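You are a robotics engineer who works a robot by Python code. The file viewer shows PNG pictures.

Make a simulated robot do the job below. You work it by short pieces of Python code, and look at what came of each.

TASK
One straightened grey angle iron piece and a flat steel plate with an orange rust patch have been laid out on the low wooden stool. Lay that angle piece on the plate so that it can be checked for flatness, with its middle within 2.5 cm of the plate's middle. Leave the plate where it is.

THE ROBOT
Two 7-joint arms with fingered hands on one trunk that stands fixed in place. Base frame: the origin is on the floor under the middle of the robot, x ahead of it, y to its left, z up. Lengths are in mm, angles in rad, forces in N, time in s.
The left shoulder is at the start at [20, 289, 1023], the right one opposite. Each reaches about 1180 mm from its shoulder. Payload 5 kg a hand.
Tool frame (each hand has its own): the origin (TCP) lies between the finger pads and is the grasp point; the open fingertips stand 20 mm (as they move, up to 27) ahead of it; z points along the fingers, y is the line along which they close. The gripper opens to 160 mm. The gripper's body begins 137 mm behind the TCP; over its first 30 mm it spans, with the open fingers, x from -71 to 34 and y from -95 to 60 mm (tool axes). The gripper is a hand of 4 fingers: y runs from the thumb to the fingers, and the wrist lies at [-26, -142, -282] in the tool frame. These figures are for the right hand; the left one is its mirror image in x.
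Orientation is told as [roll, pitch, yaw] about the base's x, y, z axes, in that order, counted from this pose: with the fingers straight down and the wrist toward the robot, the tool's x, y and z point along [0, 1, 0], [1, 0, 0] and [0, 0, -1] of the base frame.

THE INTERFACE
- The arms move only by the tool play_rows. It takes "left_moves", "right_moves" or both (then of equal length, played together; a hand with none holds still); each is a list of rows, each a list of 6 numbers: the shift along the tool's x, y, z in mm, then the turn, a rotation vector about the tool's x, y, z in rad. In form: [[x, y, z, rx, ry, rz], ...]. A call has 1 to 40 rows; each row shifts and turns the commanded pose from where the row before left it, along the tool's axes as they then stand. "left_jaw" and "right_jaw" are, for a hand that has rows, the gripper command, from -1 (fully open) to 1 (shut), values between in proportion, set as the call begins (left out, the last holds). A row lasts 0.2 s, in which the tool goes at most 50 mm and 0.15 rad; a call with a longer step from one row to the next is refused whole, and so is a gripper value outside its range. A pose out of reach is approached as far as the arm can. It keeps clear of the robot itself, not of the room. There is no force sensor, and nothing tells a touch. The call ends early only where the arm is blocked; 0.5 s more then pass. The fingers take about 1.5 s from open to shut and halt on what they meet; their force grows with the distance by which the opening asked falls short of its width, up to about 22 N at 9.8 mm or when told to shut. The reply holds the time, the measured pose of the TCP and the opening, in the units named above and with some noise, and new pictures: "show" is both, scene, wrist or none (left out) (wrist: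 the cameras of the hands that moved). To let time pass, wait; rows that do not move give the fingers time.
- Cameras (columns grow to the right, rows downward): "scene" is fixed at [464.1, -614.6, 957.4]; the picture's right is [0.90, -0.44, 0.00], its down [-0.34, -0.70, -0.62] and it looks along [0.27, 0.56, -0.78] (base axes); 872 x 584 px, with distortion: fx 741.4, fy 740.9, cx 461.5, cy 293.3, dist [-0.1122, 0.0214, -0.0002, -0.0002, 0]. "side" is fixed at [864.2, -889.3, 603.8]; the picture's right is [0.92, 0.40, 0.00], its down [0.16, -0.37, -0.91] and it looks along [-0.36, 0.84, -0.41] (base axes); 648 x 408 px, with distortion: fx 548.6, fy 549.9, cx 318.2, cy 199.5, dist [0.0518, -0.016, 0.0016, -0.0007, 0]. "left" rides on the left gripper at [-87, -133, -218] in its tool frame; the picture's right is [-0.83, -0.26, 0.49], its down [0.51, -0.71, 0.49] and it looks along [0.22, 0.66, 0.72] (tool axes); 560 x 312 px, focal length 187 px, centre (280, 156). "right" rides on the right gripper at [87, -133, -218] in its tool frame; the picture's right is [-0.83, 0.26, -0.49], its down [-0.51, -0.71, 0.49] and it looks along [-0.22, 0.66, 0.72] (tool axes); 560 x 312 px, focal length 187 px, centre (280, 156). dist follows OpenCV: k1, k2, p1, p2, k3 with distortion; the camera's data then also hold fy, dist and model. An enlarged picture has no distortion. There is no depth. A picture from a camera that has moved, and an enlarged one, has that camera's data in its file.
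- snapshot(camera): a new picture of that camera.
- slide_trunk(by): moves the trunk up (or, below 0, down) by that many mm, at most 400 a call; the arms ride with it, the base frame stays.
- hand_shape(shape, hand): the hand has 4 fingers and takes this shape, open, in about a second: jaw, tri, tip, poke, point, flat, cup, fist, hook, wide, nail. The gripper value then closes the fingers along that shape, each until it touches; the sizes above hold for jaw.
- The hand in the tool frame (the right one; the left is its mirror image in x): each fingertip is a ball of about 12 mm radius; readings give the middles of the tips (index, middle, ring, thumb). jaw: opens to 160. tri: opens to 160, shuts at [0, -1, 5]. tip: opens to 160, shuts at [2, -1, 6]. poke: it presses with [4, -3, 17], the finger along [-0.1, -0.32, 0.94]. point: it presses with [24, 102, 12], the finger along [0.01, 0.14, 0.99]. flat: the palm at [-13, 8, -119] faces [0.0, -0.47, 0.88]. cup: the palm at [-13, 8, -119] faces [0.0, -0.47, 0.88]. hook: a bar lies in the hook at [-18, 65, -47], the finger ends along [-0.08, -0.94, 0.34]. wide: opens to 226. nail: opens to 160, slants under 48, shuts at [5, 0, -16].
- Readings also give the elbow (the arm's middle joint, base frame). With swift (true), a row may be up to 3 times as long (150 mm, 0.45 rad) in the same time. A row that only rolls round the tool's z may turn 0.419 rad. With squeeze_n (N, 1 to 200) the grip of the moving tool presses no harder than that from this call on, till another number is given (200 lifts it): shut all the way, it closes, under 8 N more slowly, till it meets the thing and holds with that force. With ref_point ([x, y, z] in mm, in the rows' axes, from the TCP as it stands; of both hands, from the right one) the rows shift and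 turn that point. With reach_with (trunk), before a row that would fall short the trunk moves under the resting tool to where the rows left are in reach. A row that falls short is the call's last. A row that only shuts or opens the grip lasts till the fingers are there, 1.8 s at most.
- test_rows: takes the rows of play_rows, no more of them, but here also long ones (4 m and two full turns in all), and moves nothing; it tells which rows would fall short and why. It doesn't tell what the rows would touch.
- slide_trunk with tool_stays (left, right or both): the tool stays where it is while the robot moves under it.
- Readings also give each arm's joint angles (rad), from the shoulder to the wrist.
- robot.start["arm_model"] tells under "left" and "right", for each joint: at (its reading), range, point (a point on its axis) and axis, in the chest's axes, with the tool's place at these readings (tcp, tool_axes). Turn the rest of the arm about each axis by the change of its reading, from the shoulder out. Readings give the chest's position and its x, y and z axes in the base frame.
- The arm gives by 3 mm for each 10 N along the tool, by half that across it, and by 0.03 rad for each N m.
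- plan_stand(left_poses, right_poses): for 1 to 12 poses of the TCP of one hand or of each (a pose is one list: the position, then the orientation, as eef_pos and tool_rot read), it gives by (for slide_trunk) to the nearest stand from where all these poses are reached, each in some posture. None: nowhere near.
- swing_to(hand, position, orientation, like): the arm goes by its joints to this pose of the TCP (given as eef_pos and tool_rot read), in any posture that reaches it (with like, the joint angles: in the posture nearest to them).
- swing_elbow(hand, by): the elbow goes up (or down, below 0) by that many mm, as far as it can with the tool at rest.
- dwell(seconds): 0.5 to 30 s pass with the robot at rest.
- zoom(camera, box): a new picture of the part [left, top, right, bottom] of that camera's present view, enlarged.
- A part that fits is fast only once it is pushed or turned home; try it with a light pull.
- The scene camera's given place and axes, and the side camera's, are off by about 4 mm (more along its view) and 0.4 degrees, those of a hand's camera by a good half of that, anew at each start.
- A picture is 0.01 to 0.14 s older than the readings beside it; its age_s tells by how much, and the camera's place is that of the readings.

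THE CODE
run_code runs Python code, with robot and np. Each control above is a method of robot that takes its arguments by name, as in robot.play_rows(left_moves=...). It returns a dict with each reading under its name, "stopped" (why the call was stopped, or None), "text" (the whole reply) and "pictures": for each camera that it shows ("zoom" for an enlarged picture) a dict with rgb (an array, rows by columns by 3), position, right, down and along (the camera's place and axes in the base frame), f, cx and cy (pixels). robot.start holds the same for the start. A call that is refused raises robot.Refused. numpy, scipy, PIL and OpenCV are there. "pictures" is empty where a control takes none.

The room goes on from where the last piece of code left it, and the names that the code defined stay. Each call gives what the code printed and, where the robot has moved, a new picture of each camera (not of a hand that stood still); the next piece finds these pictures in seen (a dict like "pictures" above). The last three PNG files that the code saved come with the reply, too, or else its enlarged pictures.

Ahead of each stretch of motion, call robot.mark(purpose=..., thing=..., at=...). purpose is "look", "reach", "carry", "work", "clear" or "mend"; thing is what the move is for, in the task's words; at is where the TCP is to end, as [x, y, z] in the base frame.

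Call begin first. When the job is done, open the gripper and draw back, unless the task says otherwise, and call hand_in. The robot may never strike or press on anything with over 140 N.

Request:
begin()

```text
The code runs in /workdir/runs/start0.
time_s: 0.0
left_eef_pos: [674.0, -0.6, 425.6]
left_tool_rot: [0.0, 0.004, 0.001]
left_width: 159.4
left_shape: jaw
left_fingertips: [[-11.1, 90.7, 4.6], [18.9, 92.1, 6.0], [48.0, 92.5, 0.7], [0.3, -93.0, 2.8]]
left_joint angles: [1.744, -0.105, 0.499, 1.599, 0.77, 0.731, -0.782]
left_elbow: [462.8, 226.6, 1069.5]
right_eef_pos: [427.9, -420.5, 390.0]
right_tool_rot: [0.001, 0.004, 0.0]
right_width: 159.8
right_shape: jaw
right_fingertips: [[11.6, 91.3, 4.2], [-19.0, 92.4, 5.7], [-47.7, 92.8, 0.1], [0.0, -92.9, 3.4]]
right_joint angles: [1.749, 0.401, -0.173, 2.176, -0.377, 1.098, -0.105]
right_elbow: [425.7, -468.2, 1063.5]
trunk travel left (down, up): [-25.0, 665.0]
chest position: [6.9, -2.6, 1022.5]
chest axes: [[1.0, -0.0002, -0.0073], [0.0002, 1.0, 0.0026], [0.0073, -0.0026, 1.0]]
at 0 s; pictures: scene, right, left, side
```

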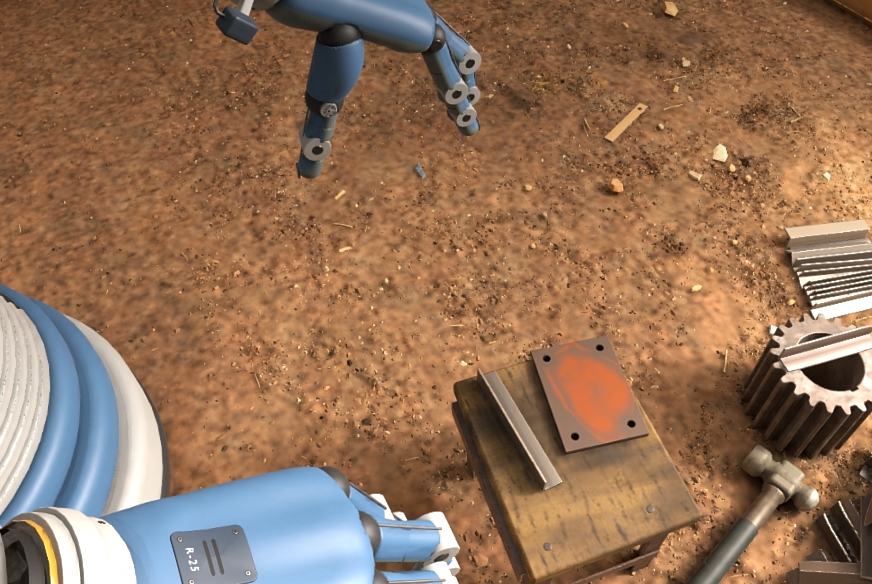

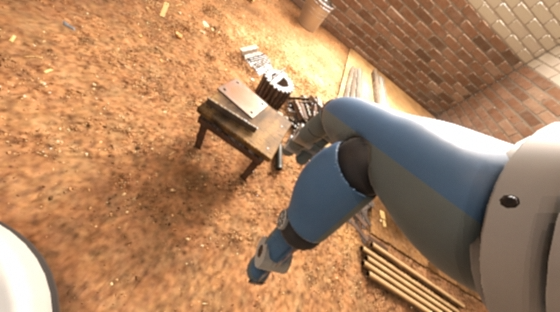

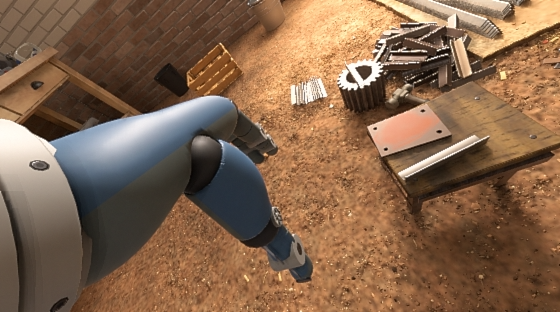

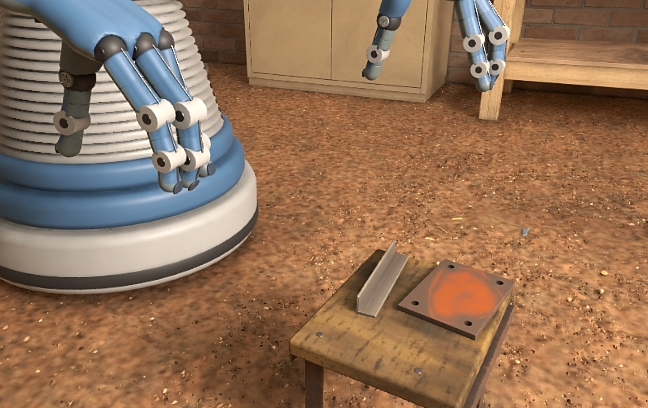

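```python
import numpy as np, cv2
from PIL import Image
print(robot.start.keys())
for k,v in robot.start['pictures'].items():
    print(k,{a:(b if a!='rgb' else b.shape) for a,b in v.items()})
z1=robot.zoom(camera='scene',box=[440,320,680,510])
z2=robot.zoom(camera='side',box=[330,220,530,360])
for z in (z1,z2):
    print({a:(b if a!='rgb' else b.shape) for a,b in z['pictures']['zoom'].items()})
Image.fromarray(z1['pictures']['zoom']['rgb']).save('z1.png')
Image.fromarray(z2['pictures']['zoom']['rgb']).save('z2.png')
print(robot.start['arm_model'])
```

```text
dict_keys(['stopped', 'text', 'time_s', 'left_eef_pos', 'left_tool_rot', 'left_width', 'left_shape', 'left_fingertips', 'left_joint angles', 'left_elbow', 'right_eef_pos', 'right_tool_rot', 'right_width', 'right_shape', 'right_fingertips', 'right_joint angles', 'right_elbow', 'trunk travel left (down, up)', 'chest position', 'chest axes', 'pictures', 'arm_model'])
scene {'position': array([ 464.1, -614.6,  957.4]), 'right': array([ 0.8984, -0.4393,  0.    ]), 'down': array([-0.3437, -0.703 , -0.6227]), 'along': array([ 0.2735,  0.5594, -0.7825]), 'f': 741.4, 'cx': 461.5, 'cy': 293.3, 'fy': 740.9, 'dist': array([-0.1122,  0.0214, -0.0002, -0.0002,  0.    ]), 'model': 'radial', 'age_s': 0.023, 'rgb': (584, 872, 3)}
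right {'position': array([ 292.7, -333.3,  608.1]), 'right': array([ 0.2604, -0.8354,  0.4841]), 'down': array([-0.7087, -0.5059, -0.4918]), 'along': array([ 0.6557, -0.215 , -0.7238]), 'f': 187.3, 'cx': 280.0, 'cy': 156.0, 'age_s': 0.035, 'rgb': (312, 560, 3)}
left {'position': array([539.5, -88.6, 643.1]), 'right': array([-0.2597, -0.8346, -0.4859]), 'down': array([-0.7102,  0.506 , -0.4894]), 'along': array([ 0.6543,  0.2179, -0.7241]), 'f': 187.3, 'cx': 280.0, 'cy': 156.0, 'age_s': 0.052, 'rgb': (312, 560, 3)}
side {'position': array([ 864.2, -889.3,  603.8]), 'right': array([0.9179, 0.3968, 0.    ]), 'down': array([ 0.1615, -0.3735, -0.9135]), 'along': array([-0.3625,  0.8385, -0.4069]), 'f': 548.6, 'cx': 318.2, 'cy': 199.5, 'fy': 549.9, 'dist': array([ 0.0518, -0.016 ,  0.0016, -0.0007,  0.    ]), 'model': 'radial', 'age_s': 0.027, 'rgb': (408, 648, 3)}
{'position': array([ 464.1, -614.6,  957.4]), 'right': array([ 0.8984, -0.4393,  0.    ]), 'down': array([-0.3437, -0.703 , -0.6227]), 'along': array([ 0.2735,  0.5594, -0.7825]), 'f': 2223.6, 'cx': 134.1, 'cy': -80.1, 'age_s': 0.023, 'rgb': (583, 872, 3)}
{'position': array([ 864.2, -889.3,  603.8]), 'right': array([0.9179, 0.3968, 0.    ]), 'down': array([ 0.1615, -0.3735, -0.9135]), 'along': array([-0.3625,  0.8385, -0.4069]), 'f': 1620.2, 'cx': -4.2, 'cy': -59.8, 'age_s': 0.027, 'rgb': (411, 648, 3)}
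{'left': {'at': [1.74446, -0.10437, 0.49864, 1.59837, 0.77056, 0.73094, -0.78261], 'range': [[-1.15192, 2.96706], [-0.40143, 2.56563], [-2.56563, 2.56563], [0.03491, 2.51327], [-2.86234, 2.86234], [-2.00713, 2.00713], [-3.00197, 3.00197]], 'point': [[12.5, 210.9, 0.5], [12.5, 291.7, 0.3], [143.7, 277.8, 24.3], [453.8, 228.8, 50.2], [498.6, 162.0, -60.2], [521.6, 28.7, -306.1], [555.3, 28.5, -349.6]], 'axis': [[0.0, -1.0, 0.0026], [-0.1799, 0.0025, 0.9837], [-0.9783, 0.1037, -0.1792], [0.176, 0.8723, -0.4562], [-0.082, 0.4748, 0.8762], [0.557, -0.7073, 0.4354], [-0.6128, 0.0039, 0.7903]], 'slides': [False, False, False, False, False, False, False], 'tcp': [667.9, 1.0, -586.0], 'tool_axes': [[0.0004, 1.0, -0.0046], [0.9999, -0.0004, 0.0138], [0.0138, -0.0046, -0.9999]]}, 'right': {'at': [1.74899, 0.40055, -0.17296, 2.17677, -0.37647, 1.09764, -0.10489], 'range': [[-1.15192, 2.96706], [-0.40143, 2.56563], [-2.56563, 2.56563], [0.03491, 2.51327], [-2.86234, 2.86234], [-2.00713, 2.00713], [-3.00197, 3.00197]], 'point': [[12.5, -205.6, 1.6], [12.5, -286.4, 1.8], [133.9, -338.7, 24.7], [421.2, -466.2, 44.2], [393.7, -468.6, -89.5], [275.7, -443.5, -343.0], [309.4, -443.7, -386.4]], 'axis': [[0.0, -1.0, 0.0026], [0.1844, -0.0025, -0.9828], [0.905, -0.3895, 0.1709], [0.4093, 0.9068, -0.1007], [-0.4204, 0.0895, -0.9029], [-0.083, -0.9947, -0.0599], [0.6127, -0.0035, -0.7903]], 'slides': [False, False, False, False, False, False, False], 'tcp': [422.0, -418.4, -623.1], 'tool_axes': [[0.0002, 1.0, -0.0043], [0.9999, -0.0001, 0.0137], [0.0137, -0.0043, -0.9999]]}}
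at 0 s; pictures: z1.png, z2.png
```

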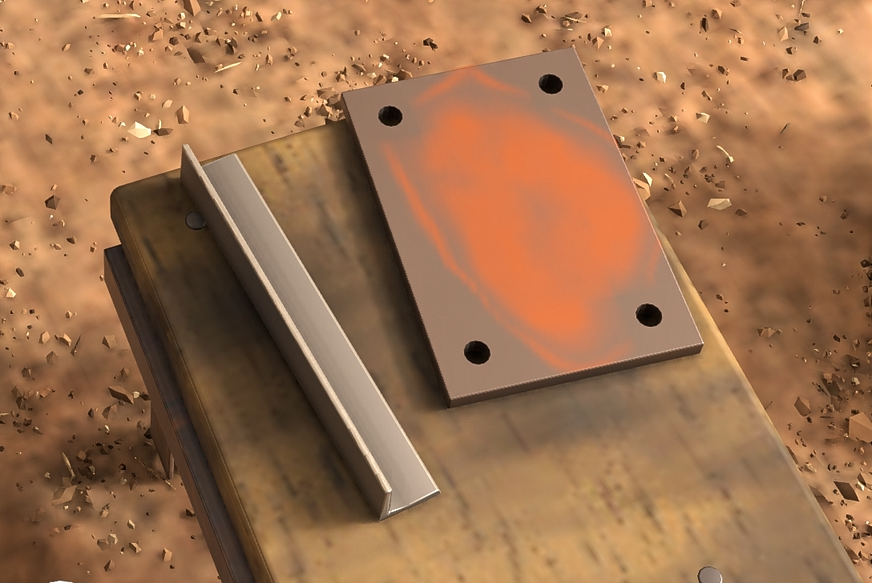

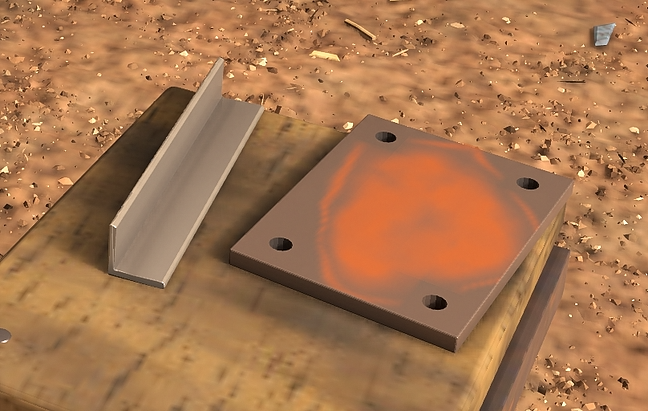

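```python
def ray(c,uv):
    u,v=uv
    if 'dist' in c:
        K=np.array([[c['f'],0,c['cx']],[0,c['fy'],c['cy']],[0,0,1]])
        x,y=cv2.undistortPoints(np.array([[[u,v]]],float),K,np.array(c['dist']))[0,0]
    else:
        x=(u-c['cx'])/c['f'];y=(v-c['cy'])/c['f']
    d=c['along']+x*c['right']+y*c['down']
    return np.array(c['position'],float),d/np.linalg.norm(d)
def tri(*obs):
    A=np.zeros((3,3));b=np.zeros(3);R=[ray(c,uv) for c,uv in obs]
    for p,d in R:
        M=np.eye(3)-np.outer(d,d);A+=M;b+=M@p
    X=np.linalg.solve(A,b)
    return X,[round(float(np.linalg.norm(np.cross(X-p,d))),1) for p,d in R]
def proj(c,X):
    d=np.array(X,float)-c['position'];x=d@c['right']/(d@c['along']);y=d@c['down']/(d@c['along'])
    if 'dist' in c:
        k=c['dist'];r2=x*x+y*y;s=1+k[0]*r2+k[1]*r2*r2
        x,y=x*s+2*k[2]*x*y+k[3]*(r2+2*x*x),y*s+k[2]*(r2+2*y*y)+2*k[3]*x*y
    return np.array([c['cx']+c['f']*x,c['cy']+c.get('fy',c['f'])*y])
c1=z1['pictures']['zoom'];c2=z2['pictures']['zoom']
pts={'A':((342,93),(368,114)),'B':((573,46),(574,180)),'C':((703,344),(457,339)),'D':((449,401),(230,250)),
'hA':((390,116),(385,137)),'hB':((550,84),(527,183)),'hC':((649,315),(434,302)),'hD':((477,352),(280,244)),
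'Dbot':((450,408),(230,263)),'Cbot':((702,352),(456,352)),
'fartop':((186,145),(221,58)),'neartop':((389,490),(112,224)),'nearheel':((381,520),(109,273)),'neartoe':((439,492),(164,283)),'fartoe':((235,154),(263,106))}
P={}
np.set_printoptions(precision=1,suppress=True)
for k,(a,b) in pts.items():
    P[k],e=tri((c1,a),(c2,b));print(k,P[k],e)
za=robot.zoom(camera='scene',box=[510,440,600,500])
zb=robot.zoom(camera='side',box=[345,275,415,325])
zc=robot.zoom(camera='left',box=[350,80,510,200])
Image.fromarray(za['pictures']['zoom']['rgb']).save('za.png')
Image.fromarray(zb['pictures']['zoom']['rgb']).save('zb.png')
Image.fromarray(zc['pictures']['zoom']['rgb']).save('zc.png')
```

```text
A [ 760.3 -199.2  212.4] [0.3, 0.3]
B [ 856.6 -220.5  212.2] [0.5, 0.5]
C [ 826.2 -355.8  211.8] [0.1, 0.1]
D [ 729.8 -333.8  211.6] [0.4, 0.4]
hA [ 772.  -217.4  212.5] [0.4, 0.4]
hB [ 837.7 -232.6  212.9] [0.4, 0.4]
hC [ 814.3 -337.4  213. ] [0.2, 0.2]
hD [ 748.5 -322.1  212.6] [0.2, 0.2]
Dbot [ 730.5 -334.3  205.8] [0.1, 0.1]
Cbot [ 826.5 -356.5  206.3] [0.2, 0.2]
fartop [ 687.6 -203.   229.1] [0.2, 0.2]
neartop [ 687.  -360.5  229.7] [0.2, 0.2]
nearheel [ 686.3 -360.5  205.3] [0.3, 0.3]
neartoe [ 709.9 -360.9  207.3] [0.6, 0.6]
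fartoe [ 710.  -202.9  207.2] [0.1, 0.1]
at 0 s; pictures: za.png, zb.png, zc.png
```

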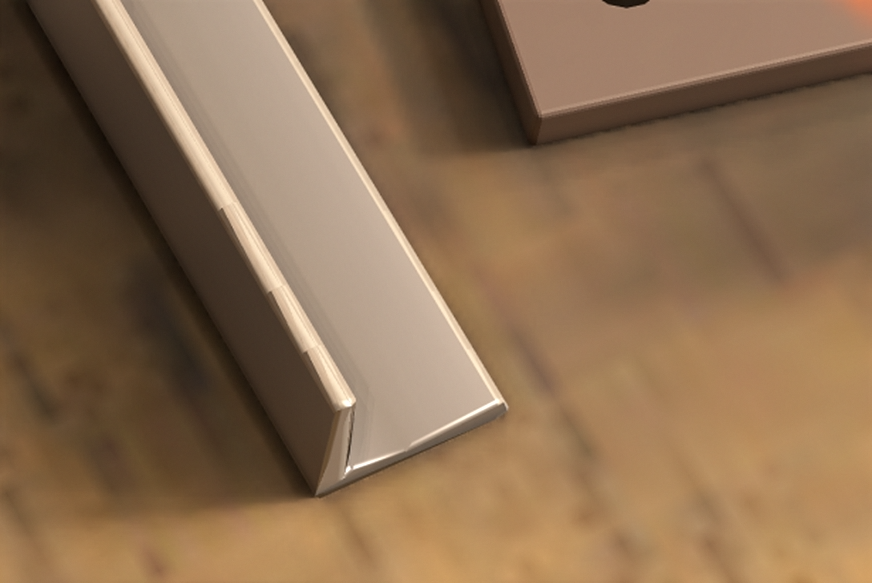

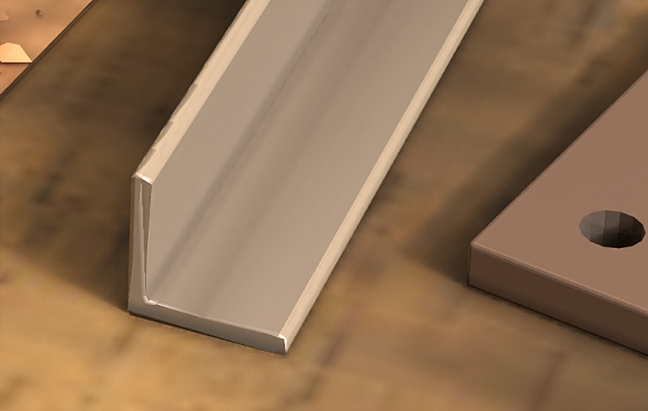

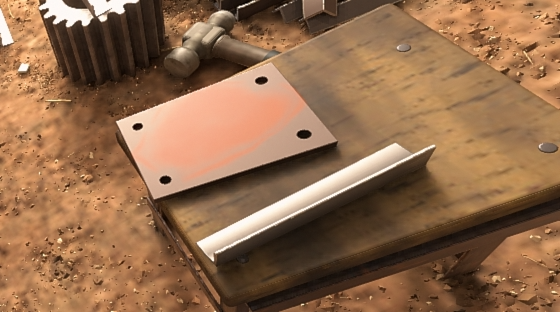

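```python
c3=zc['pictures']['zoom']
zd=robot.zoom(camera='right',box=[185,65,305,150]);c4=zd['pictures']['zoom']
for k in P: print(k,proj(c3,P[k]),proj(c4,P[k]))
def overlay(c,name,pts,s=2):
    im=cv2.resize(c['rgb'],None,fx=s,fy=s,interpolation=cv2.INTER_CUBIC).copy()
    for k,X in pts.items():
        u=(proj(c,X)+0.5)*s-0.5;cv2.drawMarker(im,(int(round(u[0])),int(round(u[1]))),(0,255,0),cv2.MARKER_CROSS,9,1)
    Image.fromarray(im).save(name)
overlay(c3,'o3.png',P);overlay(c4,'o4.png',P)
print(robot.plan_stand(right_poses=[[687.5,-281.5,228,0,0,0],[783,-275,236,0,0,-0.22]]))
```

```text
A [165.3 195.4] [186.9  84.6]
B [125.4 117.1] [257.3  49. ]
C [285.   56.8] [371.9 149.9]
D [353.3 136.6] [315.3 196.7]
hA [176.5 175.8] [213.2  90.7]
hB [148.1 121.7] [260.8  65.5]
hC [274.8  74.3] [351.6 144.5]
hD [318.5 129.1] [311.6 175.6]
Dbot [351.8 139.9] [313.5 200.9]
Cbot [284.8  60.3] [370.  154.1]
fartop [228.3 249.4] [150.6 117.1]
neartop [453.6 139.7] [334.7 232.4]
nearheel [442.8 159.6] [322.1 250.9]
neartoe [413.  137.3] [333.3 231.9]
fartoe [208.4 239.3] [159.1 122.9]
{'stopped': None, 'text': 'by: 0.0', 'by': 0.0, 'pictures': {}}
at 0 s; pictures: scene, side, o3.png, o4.png
```

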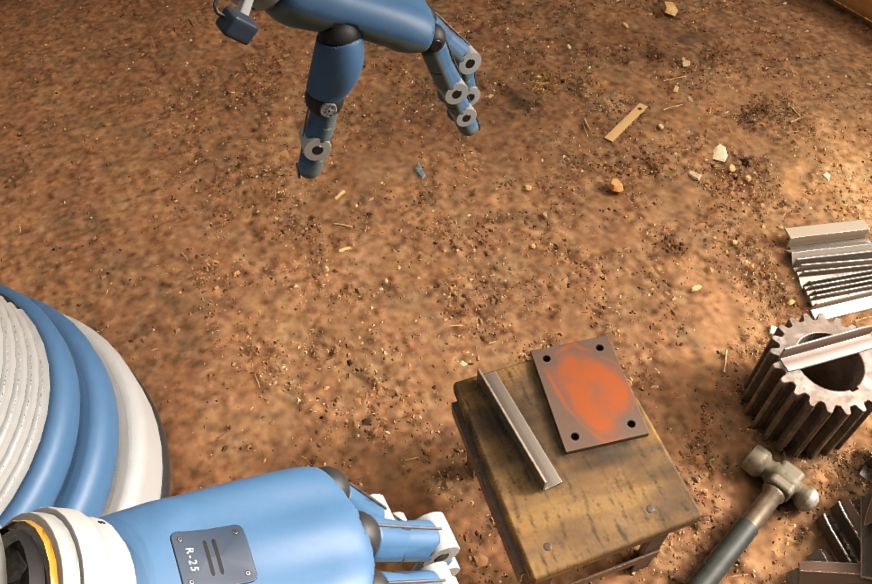

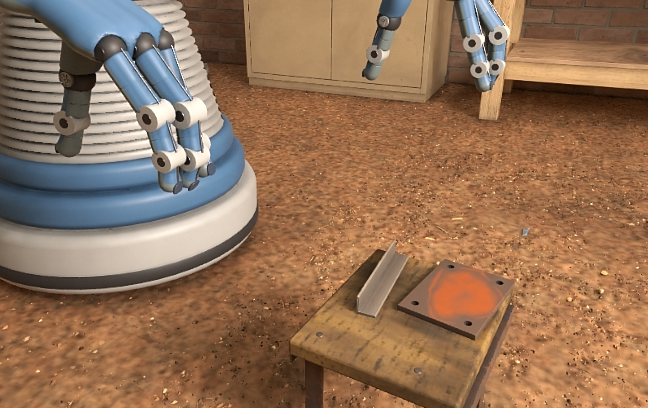

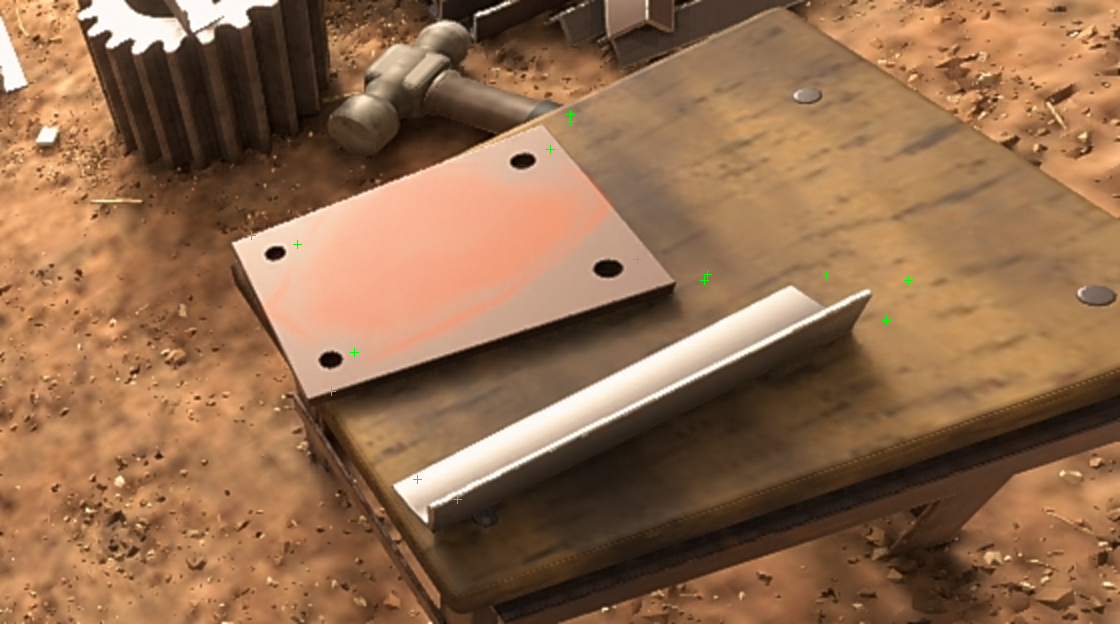

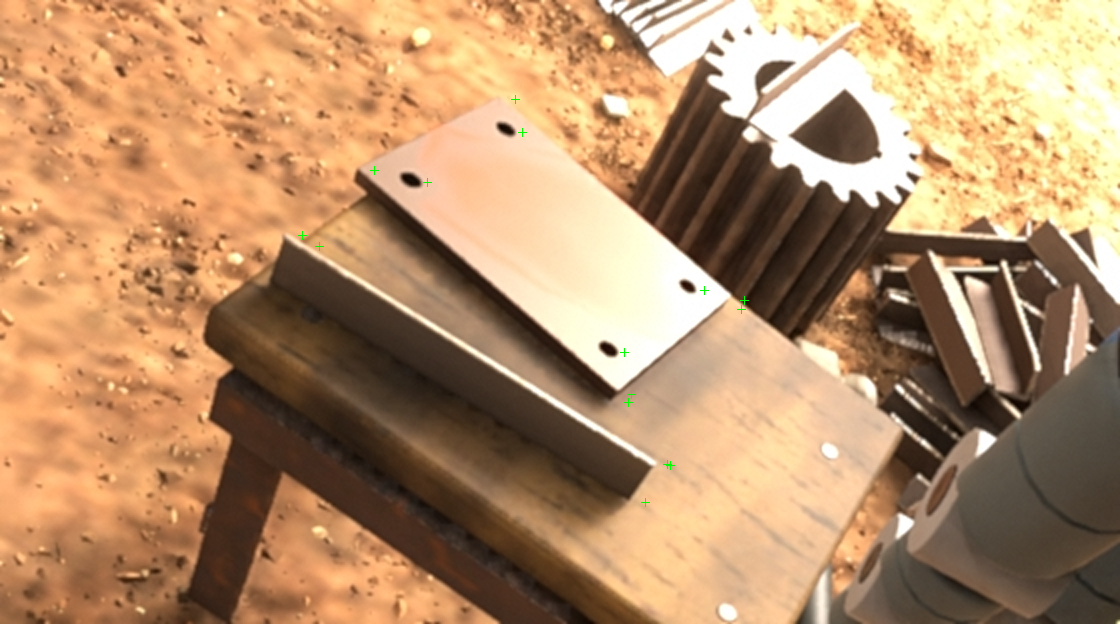

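```python
from scipy.optimize import least_squares
from scipy.spatial.transform import Rotation as Rot
def h(u,s=2): return ((u[0]+.5)/s-.5,(u[1]+.5)/s-.5)
obs=[]
for k,(a,b) in pts.items(): obs+= [('scene',c1,k,a),('side',c2,k,b)]
L={'hA':(330,359),'hB':(275,253),'hC':(522,161),'hD':(608,268),'A':(309,398),'B':(232,243),'C':(543,126),'D':(675,284),'neartop':(869,291),'fartop':(430,506),'neartoe':(793,287),'fartoe':(393,487)}
Rr={'hA':(411,180),'hB':(506,129),'hC':(687,286),'hD':(608,349),'A':(357,169),'D':(616,389),'fartop':(286,235),'neartop':(655,462),'nearheel':(630,498)}
obs+=[('left',c3,k,h(u)) for k,u in L.items()]+[('right',c4,k,h(u)) for k,u in Rr.items()]
def adj(c,p):
    c=dict(c);R=Rot.from_rotvec(p[3:]).as_matrix()
    c['position']=c['position']+p[:3]
    for a in('right','down','along'):c[a]=R@c[a]
    return c
def BA(obs,P0,known={},level=True):
    cams=sorted({o[0] for o in obs});keys=[k for k in P0]
    def un(x):
        return {n:x[6*i:6*i+6] for i,n in enumerate(cams)},{k:x[6*len(cams)+3*i:6*len(cams)+3*i+3] for i,k in enumerate(keys)}
    def res(x):
        C,Q=un(x);r=[]
        for n,c,k,u in obs:
            r+=list((proj(adj(c,C[n]),Q[k])-u)/(0.7 if k[0]=='h' else 1.5))
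        for n in cams:
            sp,sr=(3.5,0.005) if n in('scene','side') else (2,0.0035)
            r+=list(C[n][:3]/sp)+list(C[n][3:]/sr)
        for k,(X,s) in known.items(): r+=list((Q[k]-X)/s)
        if level:
            zs=np.array([Q[k][2] for k in('hA','hB','hC','hD')]);r+=list((zs-zs.mean())/0.3)
        return np.array(r)
    x0=np.concatenate([np.zeros(6*len(cams))]+[P0[k] for k in keys])
    s=least_squares(res,x0,x_scale='jac');C,Q=un(s.x)
    cov=np.linalg.inv(s.jac.T@s.jac);_,S=un(np.sqrt(np.diag(cov)))
    print('cost',s.cost,len(s.fun))
    return C,Q,S
C,Q,S=BA(obs,P)
for n in C: print(n,C[n][:3],np.degrees(C[n][3:]).round(2).tolist())
for k in Q: print(k,Q[k],S[k])
print(np.linalg.norm(Q['A']-Q['B']),np.linalg.norm(Q['A']-Q['D']),np.linalg.norm(Q['fartop']-Q['neartop']))
```

```text
cost 5.600023775176203 130
left [-1.1 -0.5  0.2] [-0.06, 0.08, -0.05]
right [-0.5 -0.   0.5] [0.08, -0.01, -0.12]
scene [ 1.6  2.9 -2.4] [0.05, -0.05, 0.14]
side [ 3.  -1.4  0.1] [-0.05, -0.17, -0.05]
A [ 763.6 -192.4  206.5] [2.2 1.9 2.9]
B [ 860.9 -213.5  206.3] [2.5 2.  2.9]
C [ 830.2 -349.6  205.5] [2.3 1.8 2.8]
D [ 732.9 -328.   205.8] [2.1 1.7 2.8]
hA [ 775.5 -210.7  206.7] [2.2 1.8 2.8]
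hB [ 841.8 -225.5  206.8] [2.4 1.8 2.8]
hC [ 818.3 -331.   206.7] [2.3 1.7 2.7]
hD [ 751.8 -316.2  206.8] [2.1 1.7 2.7]
Dbot [ 733.6 -328.6  199.9] [2.1 1.8 2.9]
Cbot [ 830.6 -350.3  199.9] [2.3 1.8 2.8]
fartop [ 690.2 -196.7  223.5] [2.  1.8 2.9]
neartop [ 689.7 -355.2  224.2] [1.9 1.7 2.6]
nearheel [ 689.  -355.2  199.7] [2.  1.7 2.8]
neartoe [ 712.7 -355.5  201.3] [2.  1.7 2.8]
fartoe [ 712.8 -196.3  201.3] [2.1 1.9 3. ]
99.57891890931607 139.04786338005803 158.53334585549823
at 0 s; pictures: none, as the robot has not moved
```

```python
R0=np.array([[0,1,0],[1,0,0],[0,0,-1]],float).T
def RM(rpy): return Rot.from_euler('xyz',rpy).as_matrix()@R0
cmd={'p':np.array(robot.start['right_eef_pos'],float),'R':RM(robot.start['right_tool_rot'])}
def rows_for(poses):
    p,R=cmd['p'].copy(),cmd['R'].copy();rows=[]
    for q,Rq in poses:
        rows.append([float(v) for v in list(R.T@(q-p))+list(Rot.from_matrix(R.T@Rq).as_rotvec())]);p,R=np.array(q,float),Rq
    return rows
def bez(ctrl,t):
    c=[np.array(a,float) for a in ctrl]
    while len(c)>1:c=[(1-t)*a+t*b for a,b in zip(c[:-1],c[1:])]
    return c[0]
def path(ctrl,rpy,n):
    ctrl=[cmd['p']]+list(ctrl);rv=Rot.from_matrix(RM(rpy)@cmd['R'].T).as_rotvec()
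    ts=np.linspace(0,1,400);B=np.array([bez(ctrl,t) for t in ts]);s=np.r_[0,np.cumsum(np.linalg.norm(np.diff(B,axis=0),axis=1))];s/=s[-1]
    out=[]
    for i in range(1,n+1):
        u=i/n;e=0.35*u+0.65*(3*u*u-2*u**3)
        out.append((bez(ctrl,np.interp(e,s,ts)),Rot.from_rotvec(rv*e).as_matrix()@cmd['R']))
    return out
def play(poses,**kw):
    r=robot.play_rows(right_moves=rows_for(poses),**kw)
    cmd['p'],cmd['R']=np.array(poses[-1][0],float),poses[-1][1]
    print(r['text']);return r
ps=path([[600,-325,360],[690,-276,320],[690,-276,265]],[0,0,0],11)
print(robot.test_rows(right_moves=rows_for(ps))['text'])
robot.mark(purpose='reach',thing='grey angle iron piece',at=[690,-276,265])
r=robot.hand_shape(shape='tri',hand='right');print(r['text'])
r=play(ps,right_jaw=0.52)
```

```text
every row is in reach
right fingertips at the last pose, as now bent (base frame): [[781.0, -265.0, 263.0], [782.0, -295.0, 262.0], [783.0, -324.0, 268.0], [597.0, -276.0, 264.0]]
time_s: 0.9
left_eef_pos: [673.9, -0.7, 426.0]
left_tool_rot: [0.002, 0.004, 0.001]
left_width: 159.4
left_shape: jaw
left_fingertips: [[-11.1, 90.7, 4.6], [18.9, 92.1, 6.0], [48.0, 92.5, 0.7], [0.3, -93.0, 2.8]]
left_joint angles: [1.745, -0.105, 0.499, 1.599, 0.775, 0.73, -0.785]
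left_elbow: [462.8, 226.6, 1069.5]
right_eef_pos: [427.6, -420.5, 390.4]
right_tool_rot: [0.001, 0.004, 0.0]
right_width: 157.9
right_shape: tri
right_fingertips: [[14.8, 90.6, 4.9], [-16.1, 92.9, 5.5], [-45.3, -11.0, -84.3], [0.0, -92.9, 3.4]]
right_joint angles: [1.751, 0.401, -0.175, 2.178, -0.377, 1.096, -0.105]
right_elbow: [430.6, -471.5, 1065.7]
trunk travel left (down, up): [-25.0, 665.0]
chest position: [7.0, -2.6, 1022.5]
chest axes: [[1.0, 0.0, -0.0073], [0.0, 1.0, 0.0026], [0.0073, -0.0026, 1.0]]
time_s: 4.7
left_eef_pos: [673.8, -0.8, 426.0]
left_tool_rot: [0.002, 0.004, 0.001]
left_width: 159.4
left_shape: jaw
left_fingertips: [[-11.1, 90.7, 4.6], [18.9, 92.1, 6.0], [48.0, 92.5, 0.7], [0.3, -93.0, 2.8]]
left_joint angles: [1.747, -0.106, 0.499, 1.6, 0.775, 0.733, -0.784]
left_elbow: [460.4, 224.9, 1069.9]
right_eef_pos: [690.0, -275.0, 266.9]
right_tool_rot: [0.003, -0.003, -0.001]
right_width: 39.3
right_shape: tri
right_fingertips: [[15.2, 31.1, 7.0], [-15.0, 30.3, 5.7], [-45.0, -11.2, -86.9], [0.2, -33.0, 4.7]]
right_joint angles: [1.508, 0.061, 0.049, 1.403, -0.007, 0.552, -0.072]
right_elbow: [465.1, -318.1, 963.4]
right joints allow a turn about the tool's z of: [1.92, -0.524]
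trunk travel left (down, up): [-25.0, 665.0]
chest position: [9.1, -0.3, 1022.1]
chest axes: [[1.0, 0.0, -0.0085], [0.0, 1.0, 0.0015], [0.0085, -0.0015, 1.0]]
at 5 s; pictures: scene, right, side
```

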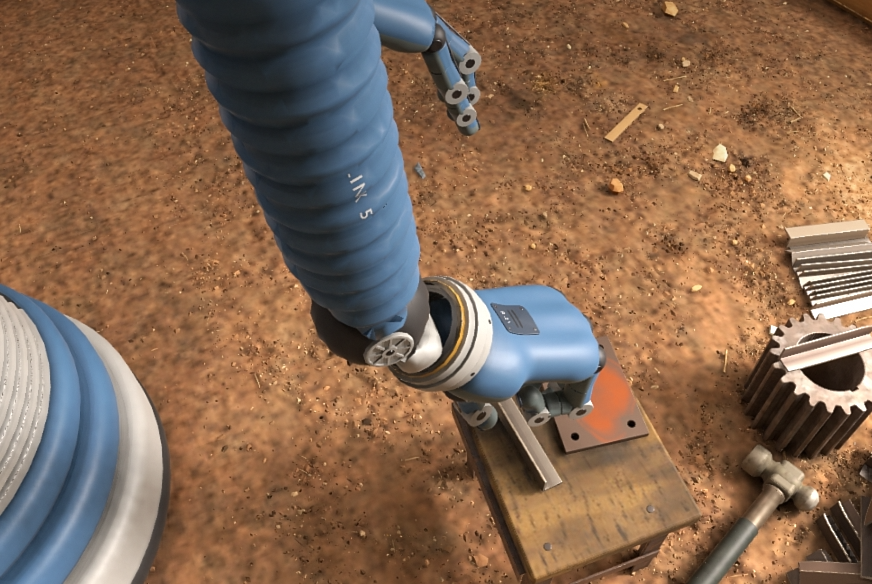

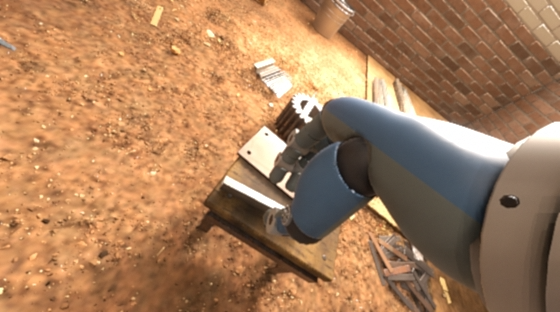

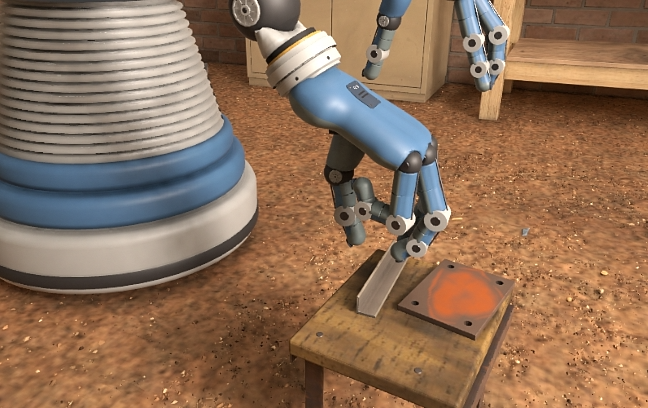

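```python
ze=robot.zoom(camera='right',box=[195,115,345,255]);c5=ze['pictures']['zoom']
zf=robot.zoom(camera='side',box=[310,190,470,325]);c6=zf['pictures']['zoom']
def tips(r):
    R=RM(r['right_tool_rot']);return {('t%d'%i):np.array(r['right_eef_pos'])+R@np.array(t) for i,t in enumerate(r['right_fingertips'])}
T=tips(r);print(T)
overlay(adj(c5,C['right']),'o5.png',{**Q,**T},3);overlay(adj(c6,C['side']),'o6.png',{**Q,**T},2)
print(c5['rgb'].shape,c6['rgb'].shape,c6['f'])
```

```text
{'t0': array([ 721.1, -259.8,  260. ]), 't1': array([ 720.3, -290. ,  261.2]), 't2': array([ 678.5, -320.2,  353.6]), 't3': array([ 657. , -274.8,  262.1])}
(312, 560, 3) (411, 648, 3) 1677.9
at 5 s; pictures: o5.png, o6.png
```

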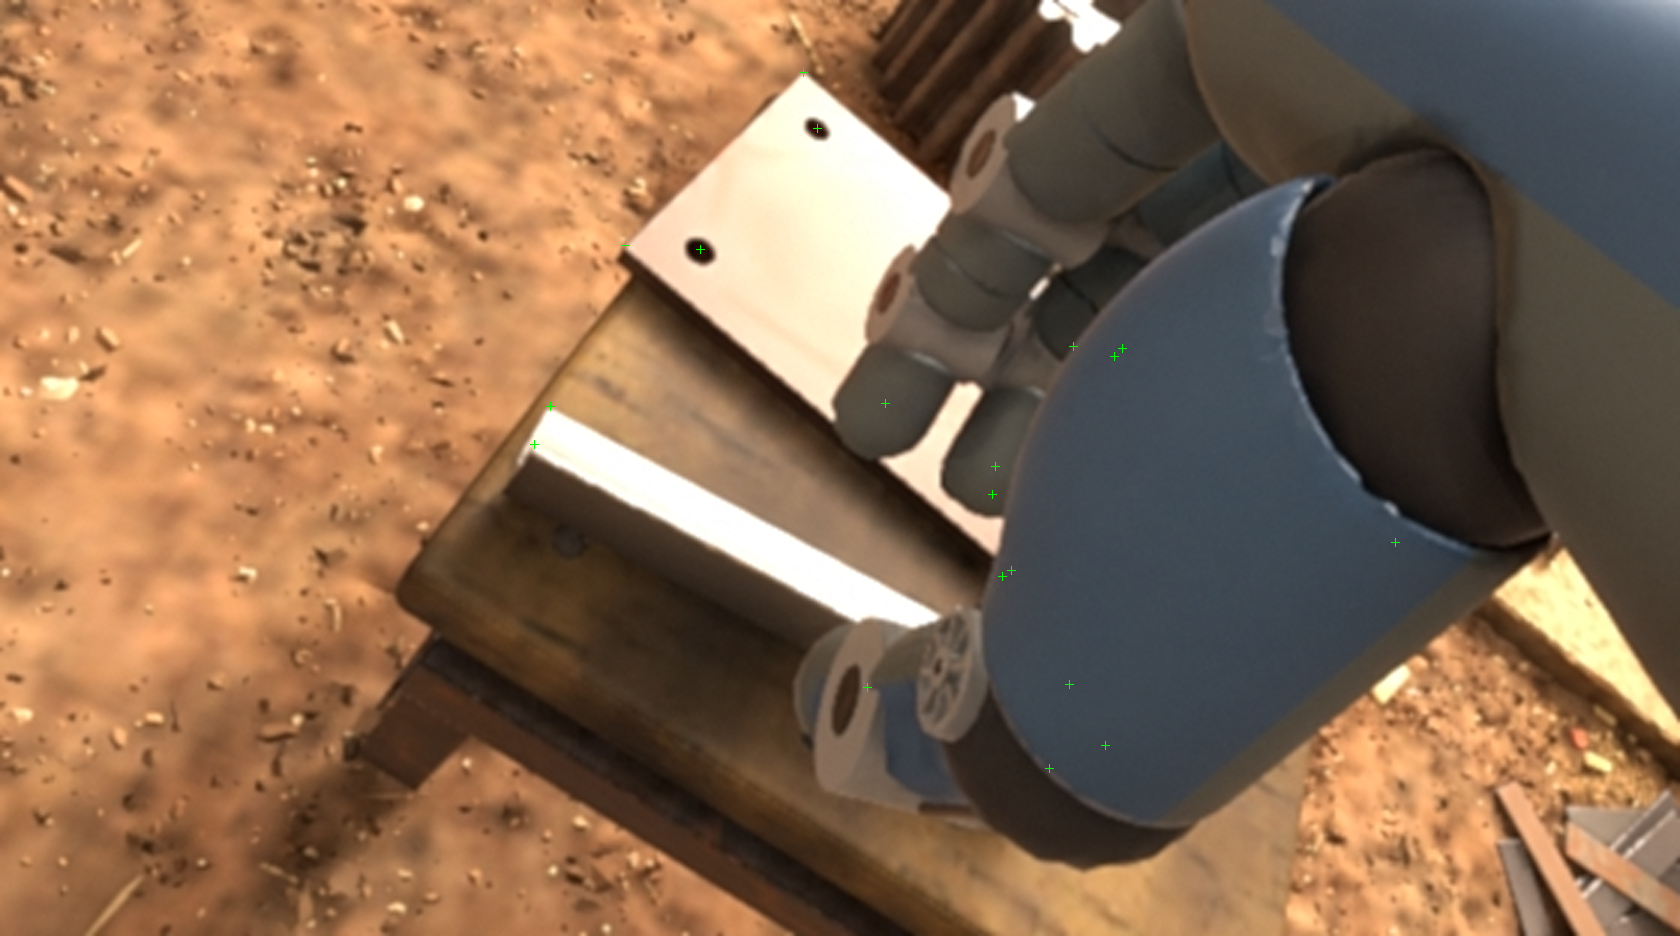

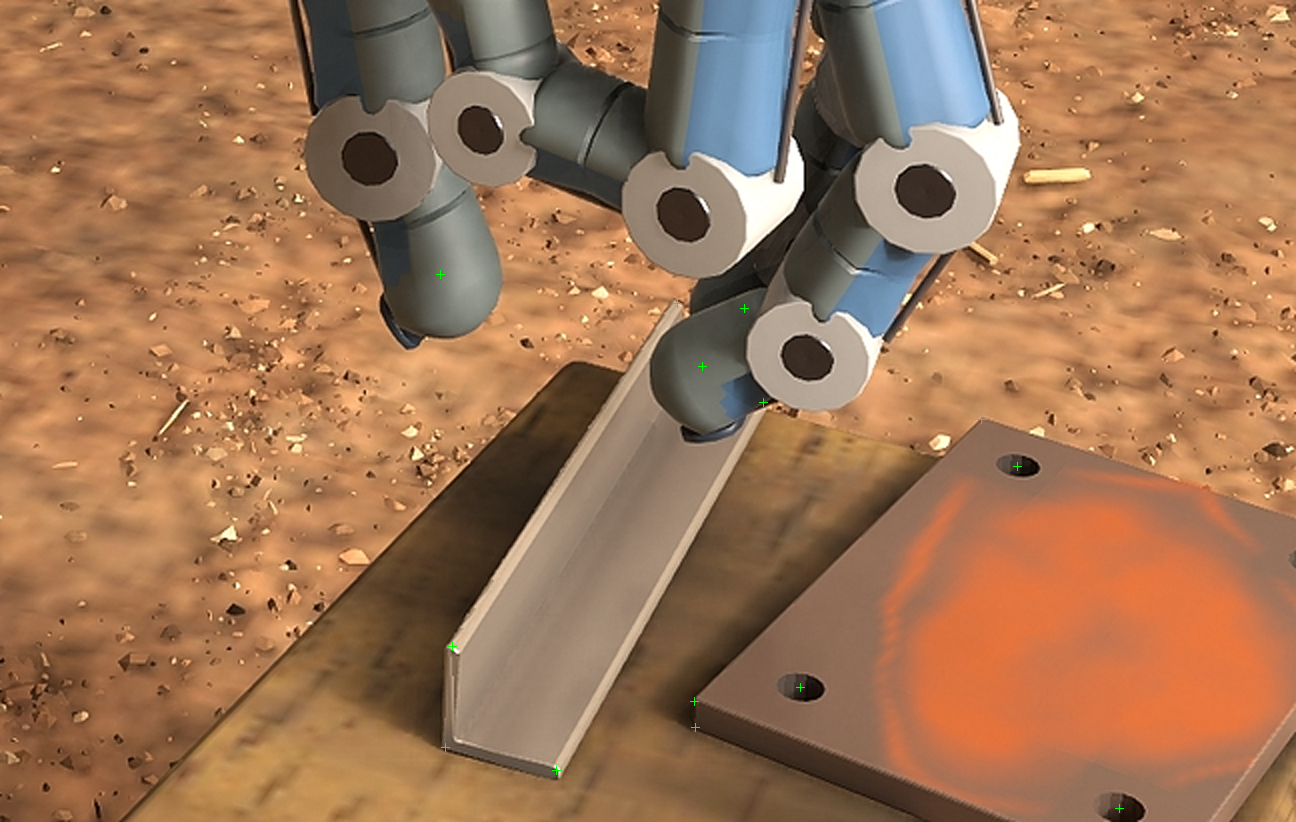

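```python
robot.mark(purpose='reach',thing='grey angle iron piece',at=[691,-276,223.5])
r=play(path([[691,-276.8,222]],[0,0,0],4))
r=robot.play_rows(right_moves=[[0,0,0,0,0,0]],right_jaw=1.0);print(r['text'])
zf=robot.zoom(camera='side',box=[330,215,450,325]);c6=zf['pictures']['zoom']
ze=robot.zoom(camera='right',box=[195,125,345,255]);c5=ze['pictures']['zoom']
T=tips(r);print(T)
overlay(adj(c5,C['right']),'o5.png',{**Q,**T},2);overlay(adj(c6,C['side']),'o6.png',{**Q,**T},2)
```

```text
time_s: 5.9
left_eef_pos: [673.8, -0.8, 426.1]
left_tool_rot: [0.002, 0.004, 0.001]
left_width: 159.4
left_shape: jaw
left_fingertips: [[-11.1, 90.7, 4.6], [18.9, 92.1, 6.0], [48.0, 92.5, 0.7], [0.3, -93.0, 2.8]]
left_joint angles: [1.747, -0.106, 0.499, 1.6, 0.775, 0.733, -0.784]
left_elbow: [460.4, 224.9, 1069.9]
right_eef_pos: [690.1, -277.0, 223.9]
right_tool_rot: [0.005, -0.001, -0.001]
right_width: 39.3
right_shape: tri
right_fingertips: [[15.2, 31.1, 7.0], [-15.0, 30.3, 5.7], [-45.0, -11.2, -86.9], [0.2, -33.0, 4.7]]
right_joint angles: [1.407, 0.061, 0.056, 1.278, -0.017, 0.524, -0.066]
right_elbow: [454.6, -314.3, 914.1]
right joints allow a turn about the tool's z of: [1.745, -0.524]
trunk travel left (down, up): [-25.0, 665.0]
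chest position: [9.1, -0.3, 1022.1]
chest axes: [[1.0, 0.0, -0.0085], [0.0, 1.0, 0.0015], [0.0085, -0.0015, 1.0]]
time_s: 8.6
left_eef_pos: [673.8, -0.8, 426.0]
left_tool_rot: [0.002, 0.004, 0.001]
left_width: 159.4
left_shape: jaw
left_fingertips: [[-11.1, 90.7, 4.6], [18.9, 92.1, 6.0], [48.0, 92.5, 0.7], [0.3, -93.0, 2.8]]
left_joint angles: [1.747, -0.106, 0.499, 1.6, 0.775, 0.733, -0.784]
left_elbow: [460.4, 224.9, 1069.9]
right_eef_pos: [691.2, -276.6, 224.2]
right_tool_rot: [0.003, -0.004, -0.001]
right_width: 0.0
right_shape: tri
right_fingertips: [[16.5, 6.5, 6.2], [-15.1, 7.8, 6.7], [-45.0, -10.2, -98.5], [-0.1, -15.9, 4.5]]
right_joint angles: [1.407, 0.061, 0.054, 1.278, -0.016, 0.529, -0.066]
right_elbow: [454.8, -316.9, 916.2]
right joints allow a turn about the tool's z of: [1.745, -0.524]
trunk travel left (down, up): [-25.0, 665.0]
chest position: [9.1, -0.3, 1022.1]
chest axes: [[1.0, 0.0, -0.0085], [0.0, 1.0, 0.0015], [0.0085, -0.0015, 1.0]]
{'t0': array([ 697.7, -260.1,  218.1]), 't1': array([ 699. , -291.7,  217.5]), 't2': array([ 680.6, -321.9,  322.5]), 't3': array([ 675.3, -276.7,  219.6])}
at 9 s; pictures: scene, right, side, o5.png, o6.png
```

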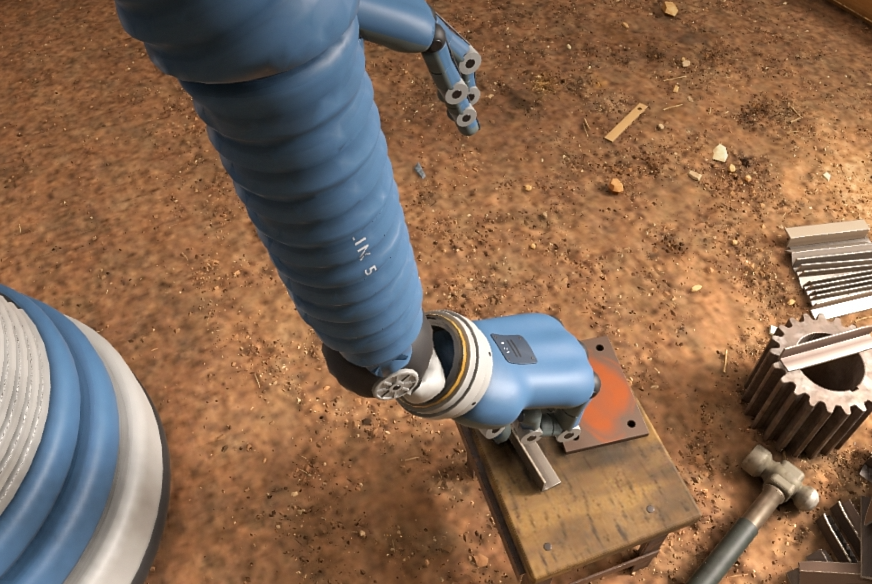

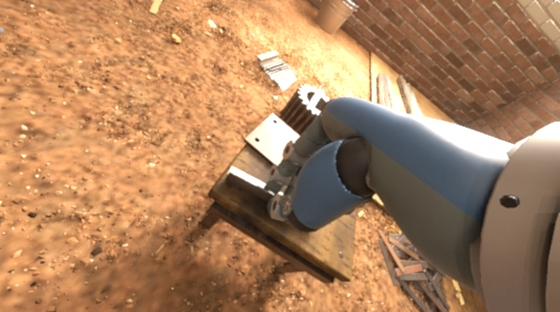

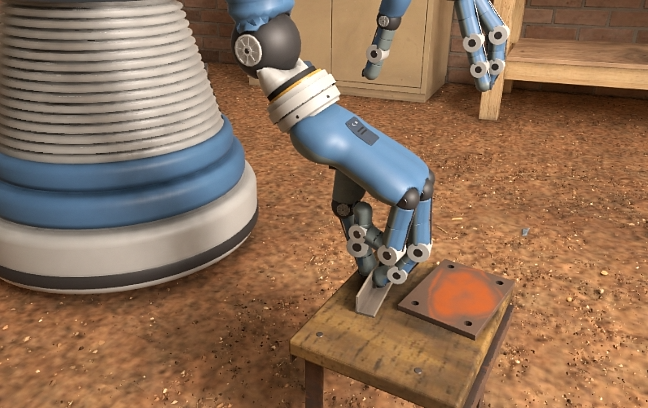

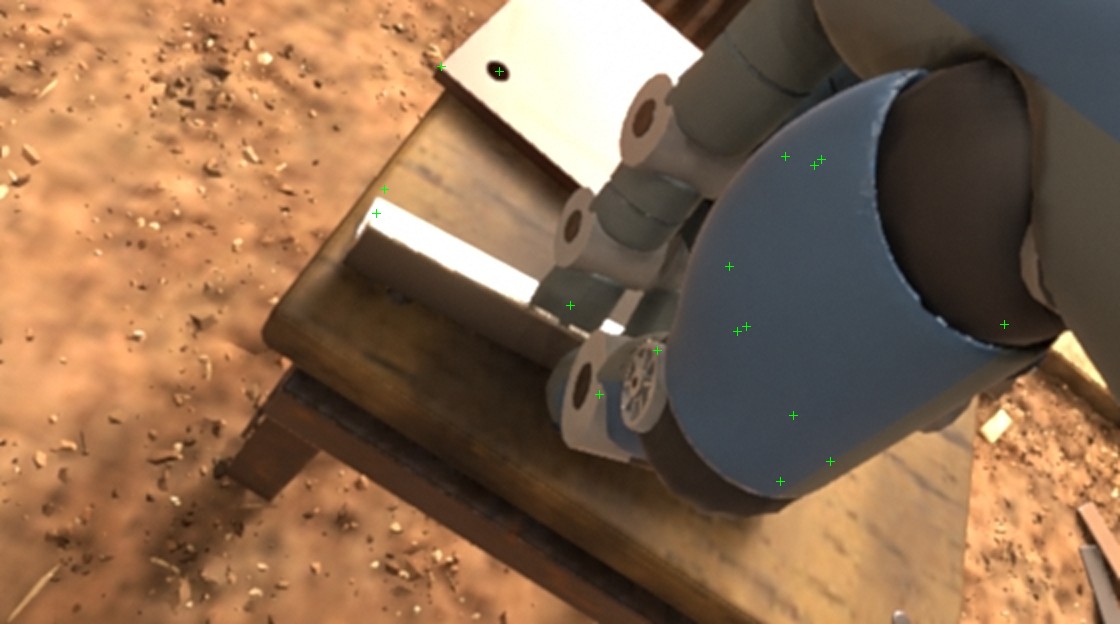

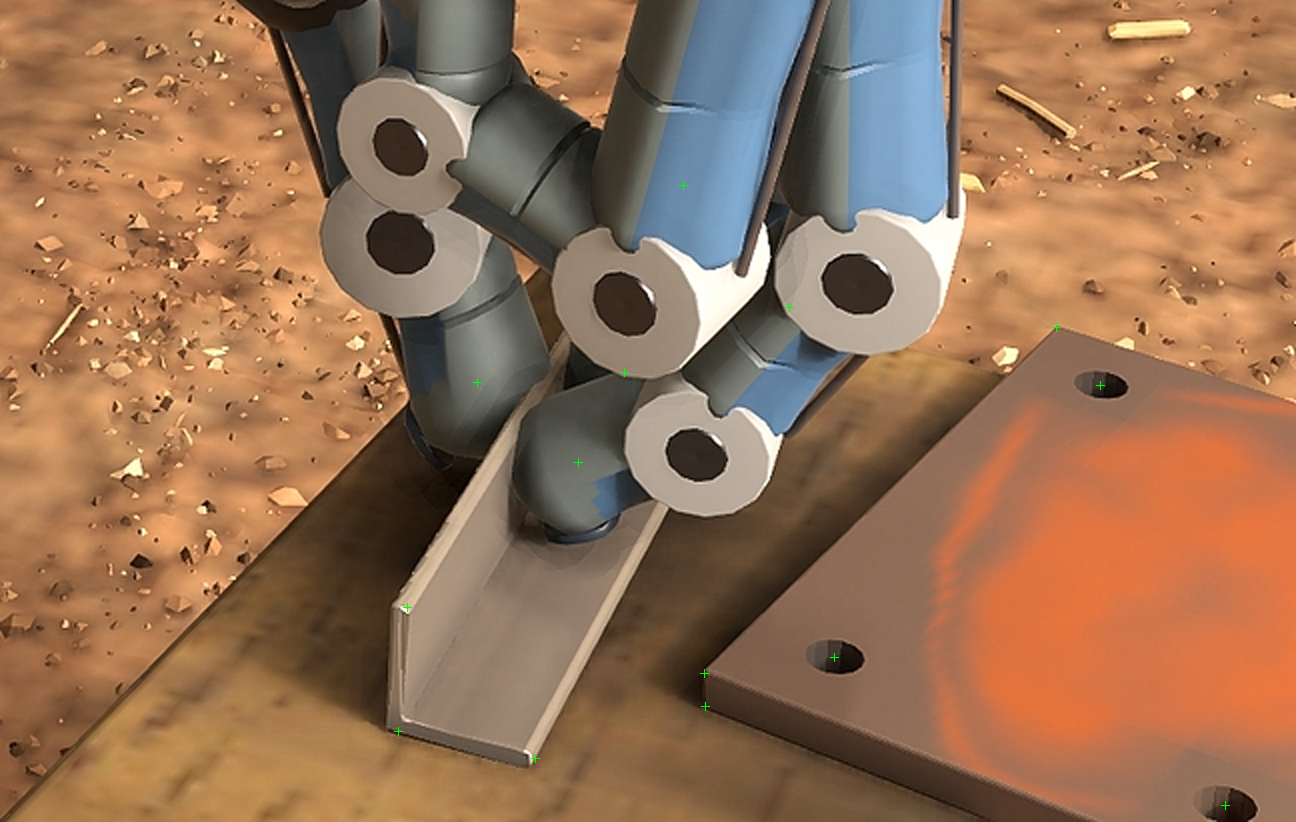

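```python
robot.mark(purpose='carry',thing='grey angle iron piece',at=[696,-276,252])
r=play(path([[691,-276.8,242],[696,-276.8,250]],[0,0,0],4))
zf=robot.zoom(camera='side',box=[330,205,450,325]);c6=zf['pictures']['zoom']
ze=robot.zoom(camera='right',box=[195,125,345,255]);c5=ze['pictures']['zoom']
zg=robot.zoom(camera='scene',box=[480,400,620,510]);c7=zg['pictures']['zoom']
T=tips(r);print(T)
Qa={k:Q[k]+np.array(r['right_eef_pos'])-np.array([691.2,-276.6,224.2])+[-2,0,0] for k in('fartop','neartop','nearheel','neartoe','fartoe')}
overlay(adj(c5,C['right']),'o5.png',Qa,2);overlay(adj(c6,C['side']),'o6.png',Qa,2);overlay(adj(c7,C['scene']),'o7.png',Qa,1)
```

```text
time_s: 9.9
left_eef_pos: [673.9, -0.7, 426.0]
left_tool_rot: [0.002, 0.004, 0.001]
left_width: 159.4
left_shape: jaw
left_fingertips: [[-11.1, 90.7, 4.6], [18.9, 92.1, 6.0], [48.0, 92.5, 0.7], [0.3, -93.0, 2.8]]
left_joint angles: [1.747, -0.106, 0.499, 1.6, 0.775, 0.733, -0.784]
left_elbow: [460.4, 224.9, 1069.9]
right_eef_pos: [695.2, -277.7, 252.1]
right_tool_rot: [0.003, -0.003, -0.001]
right_width: 0.0
right_shape: tri
right_fingertips: [[16.5, 6.5, 6.2], [-15.1, 7.8, 6.7], [-46.2, -7.5, -104.0], [-0.1, -15.9, 4.5]]
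right_joint angles: [1.471, 0.061, 0.051, 1.346, -0.01, 0.532, -0.07]
right_elbow: [459.9, -315.7, 943.6]
right joints allow a turn about the tool's z of: [1.745, -0.524]
trunk travel left (down, up): [-25.0, 665.0]
chest position: [9.2, -0.3, 1022.1]
chest axes: [[1.0, 0.0, -0.0086], [0.0, 1.0, 0.0015], [0.0086, -0.0015, 1.0]]
{'t0': array([ 701.7, -261.2,  246. ]), 't1': array([ 703. , -292.8,  245.4]), 't2': array([ 687.3, -324.2,  355.9]), 't3': array([ 679.3, -277.8,  247.6])}
at 10 s; pictures: scene, right, side, o5.png, o6.png, o7.png
```

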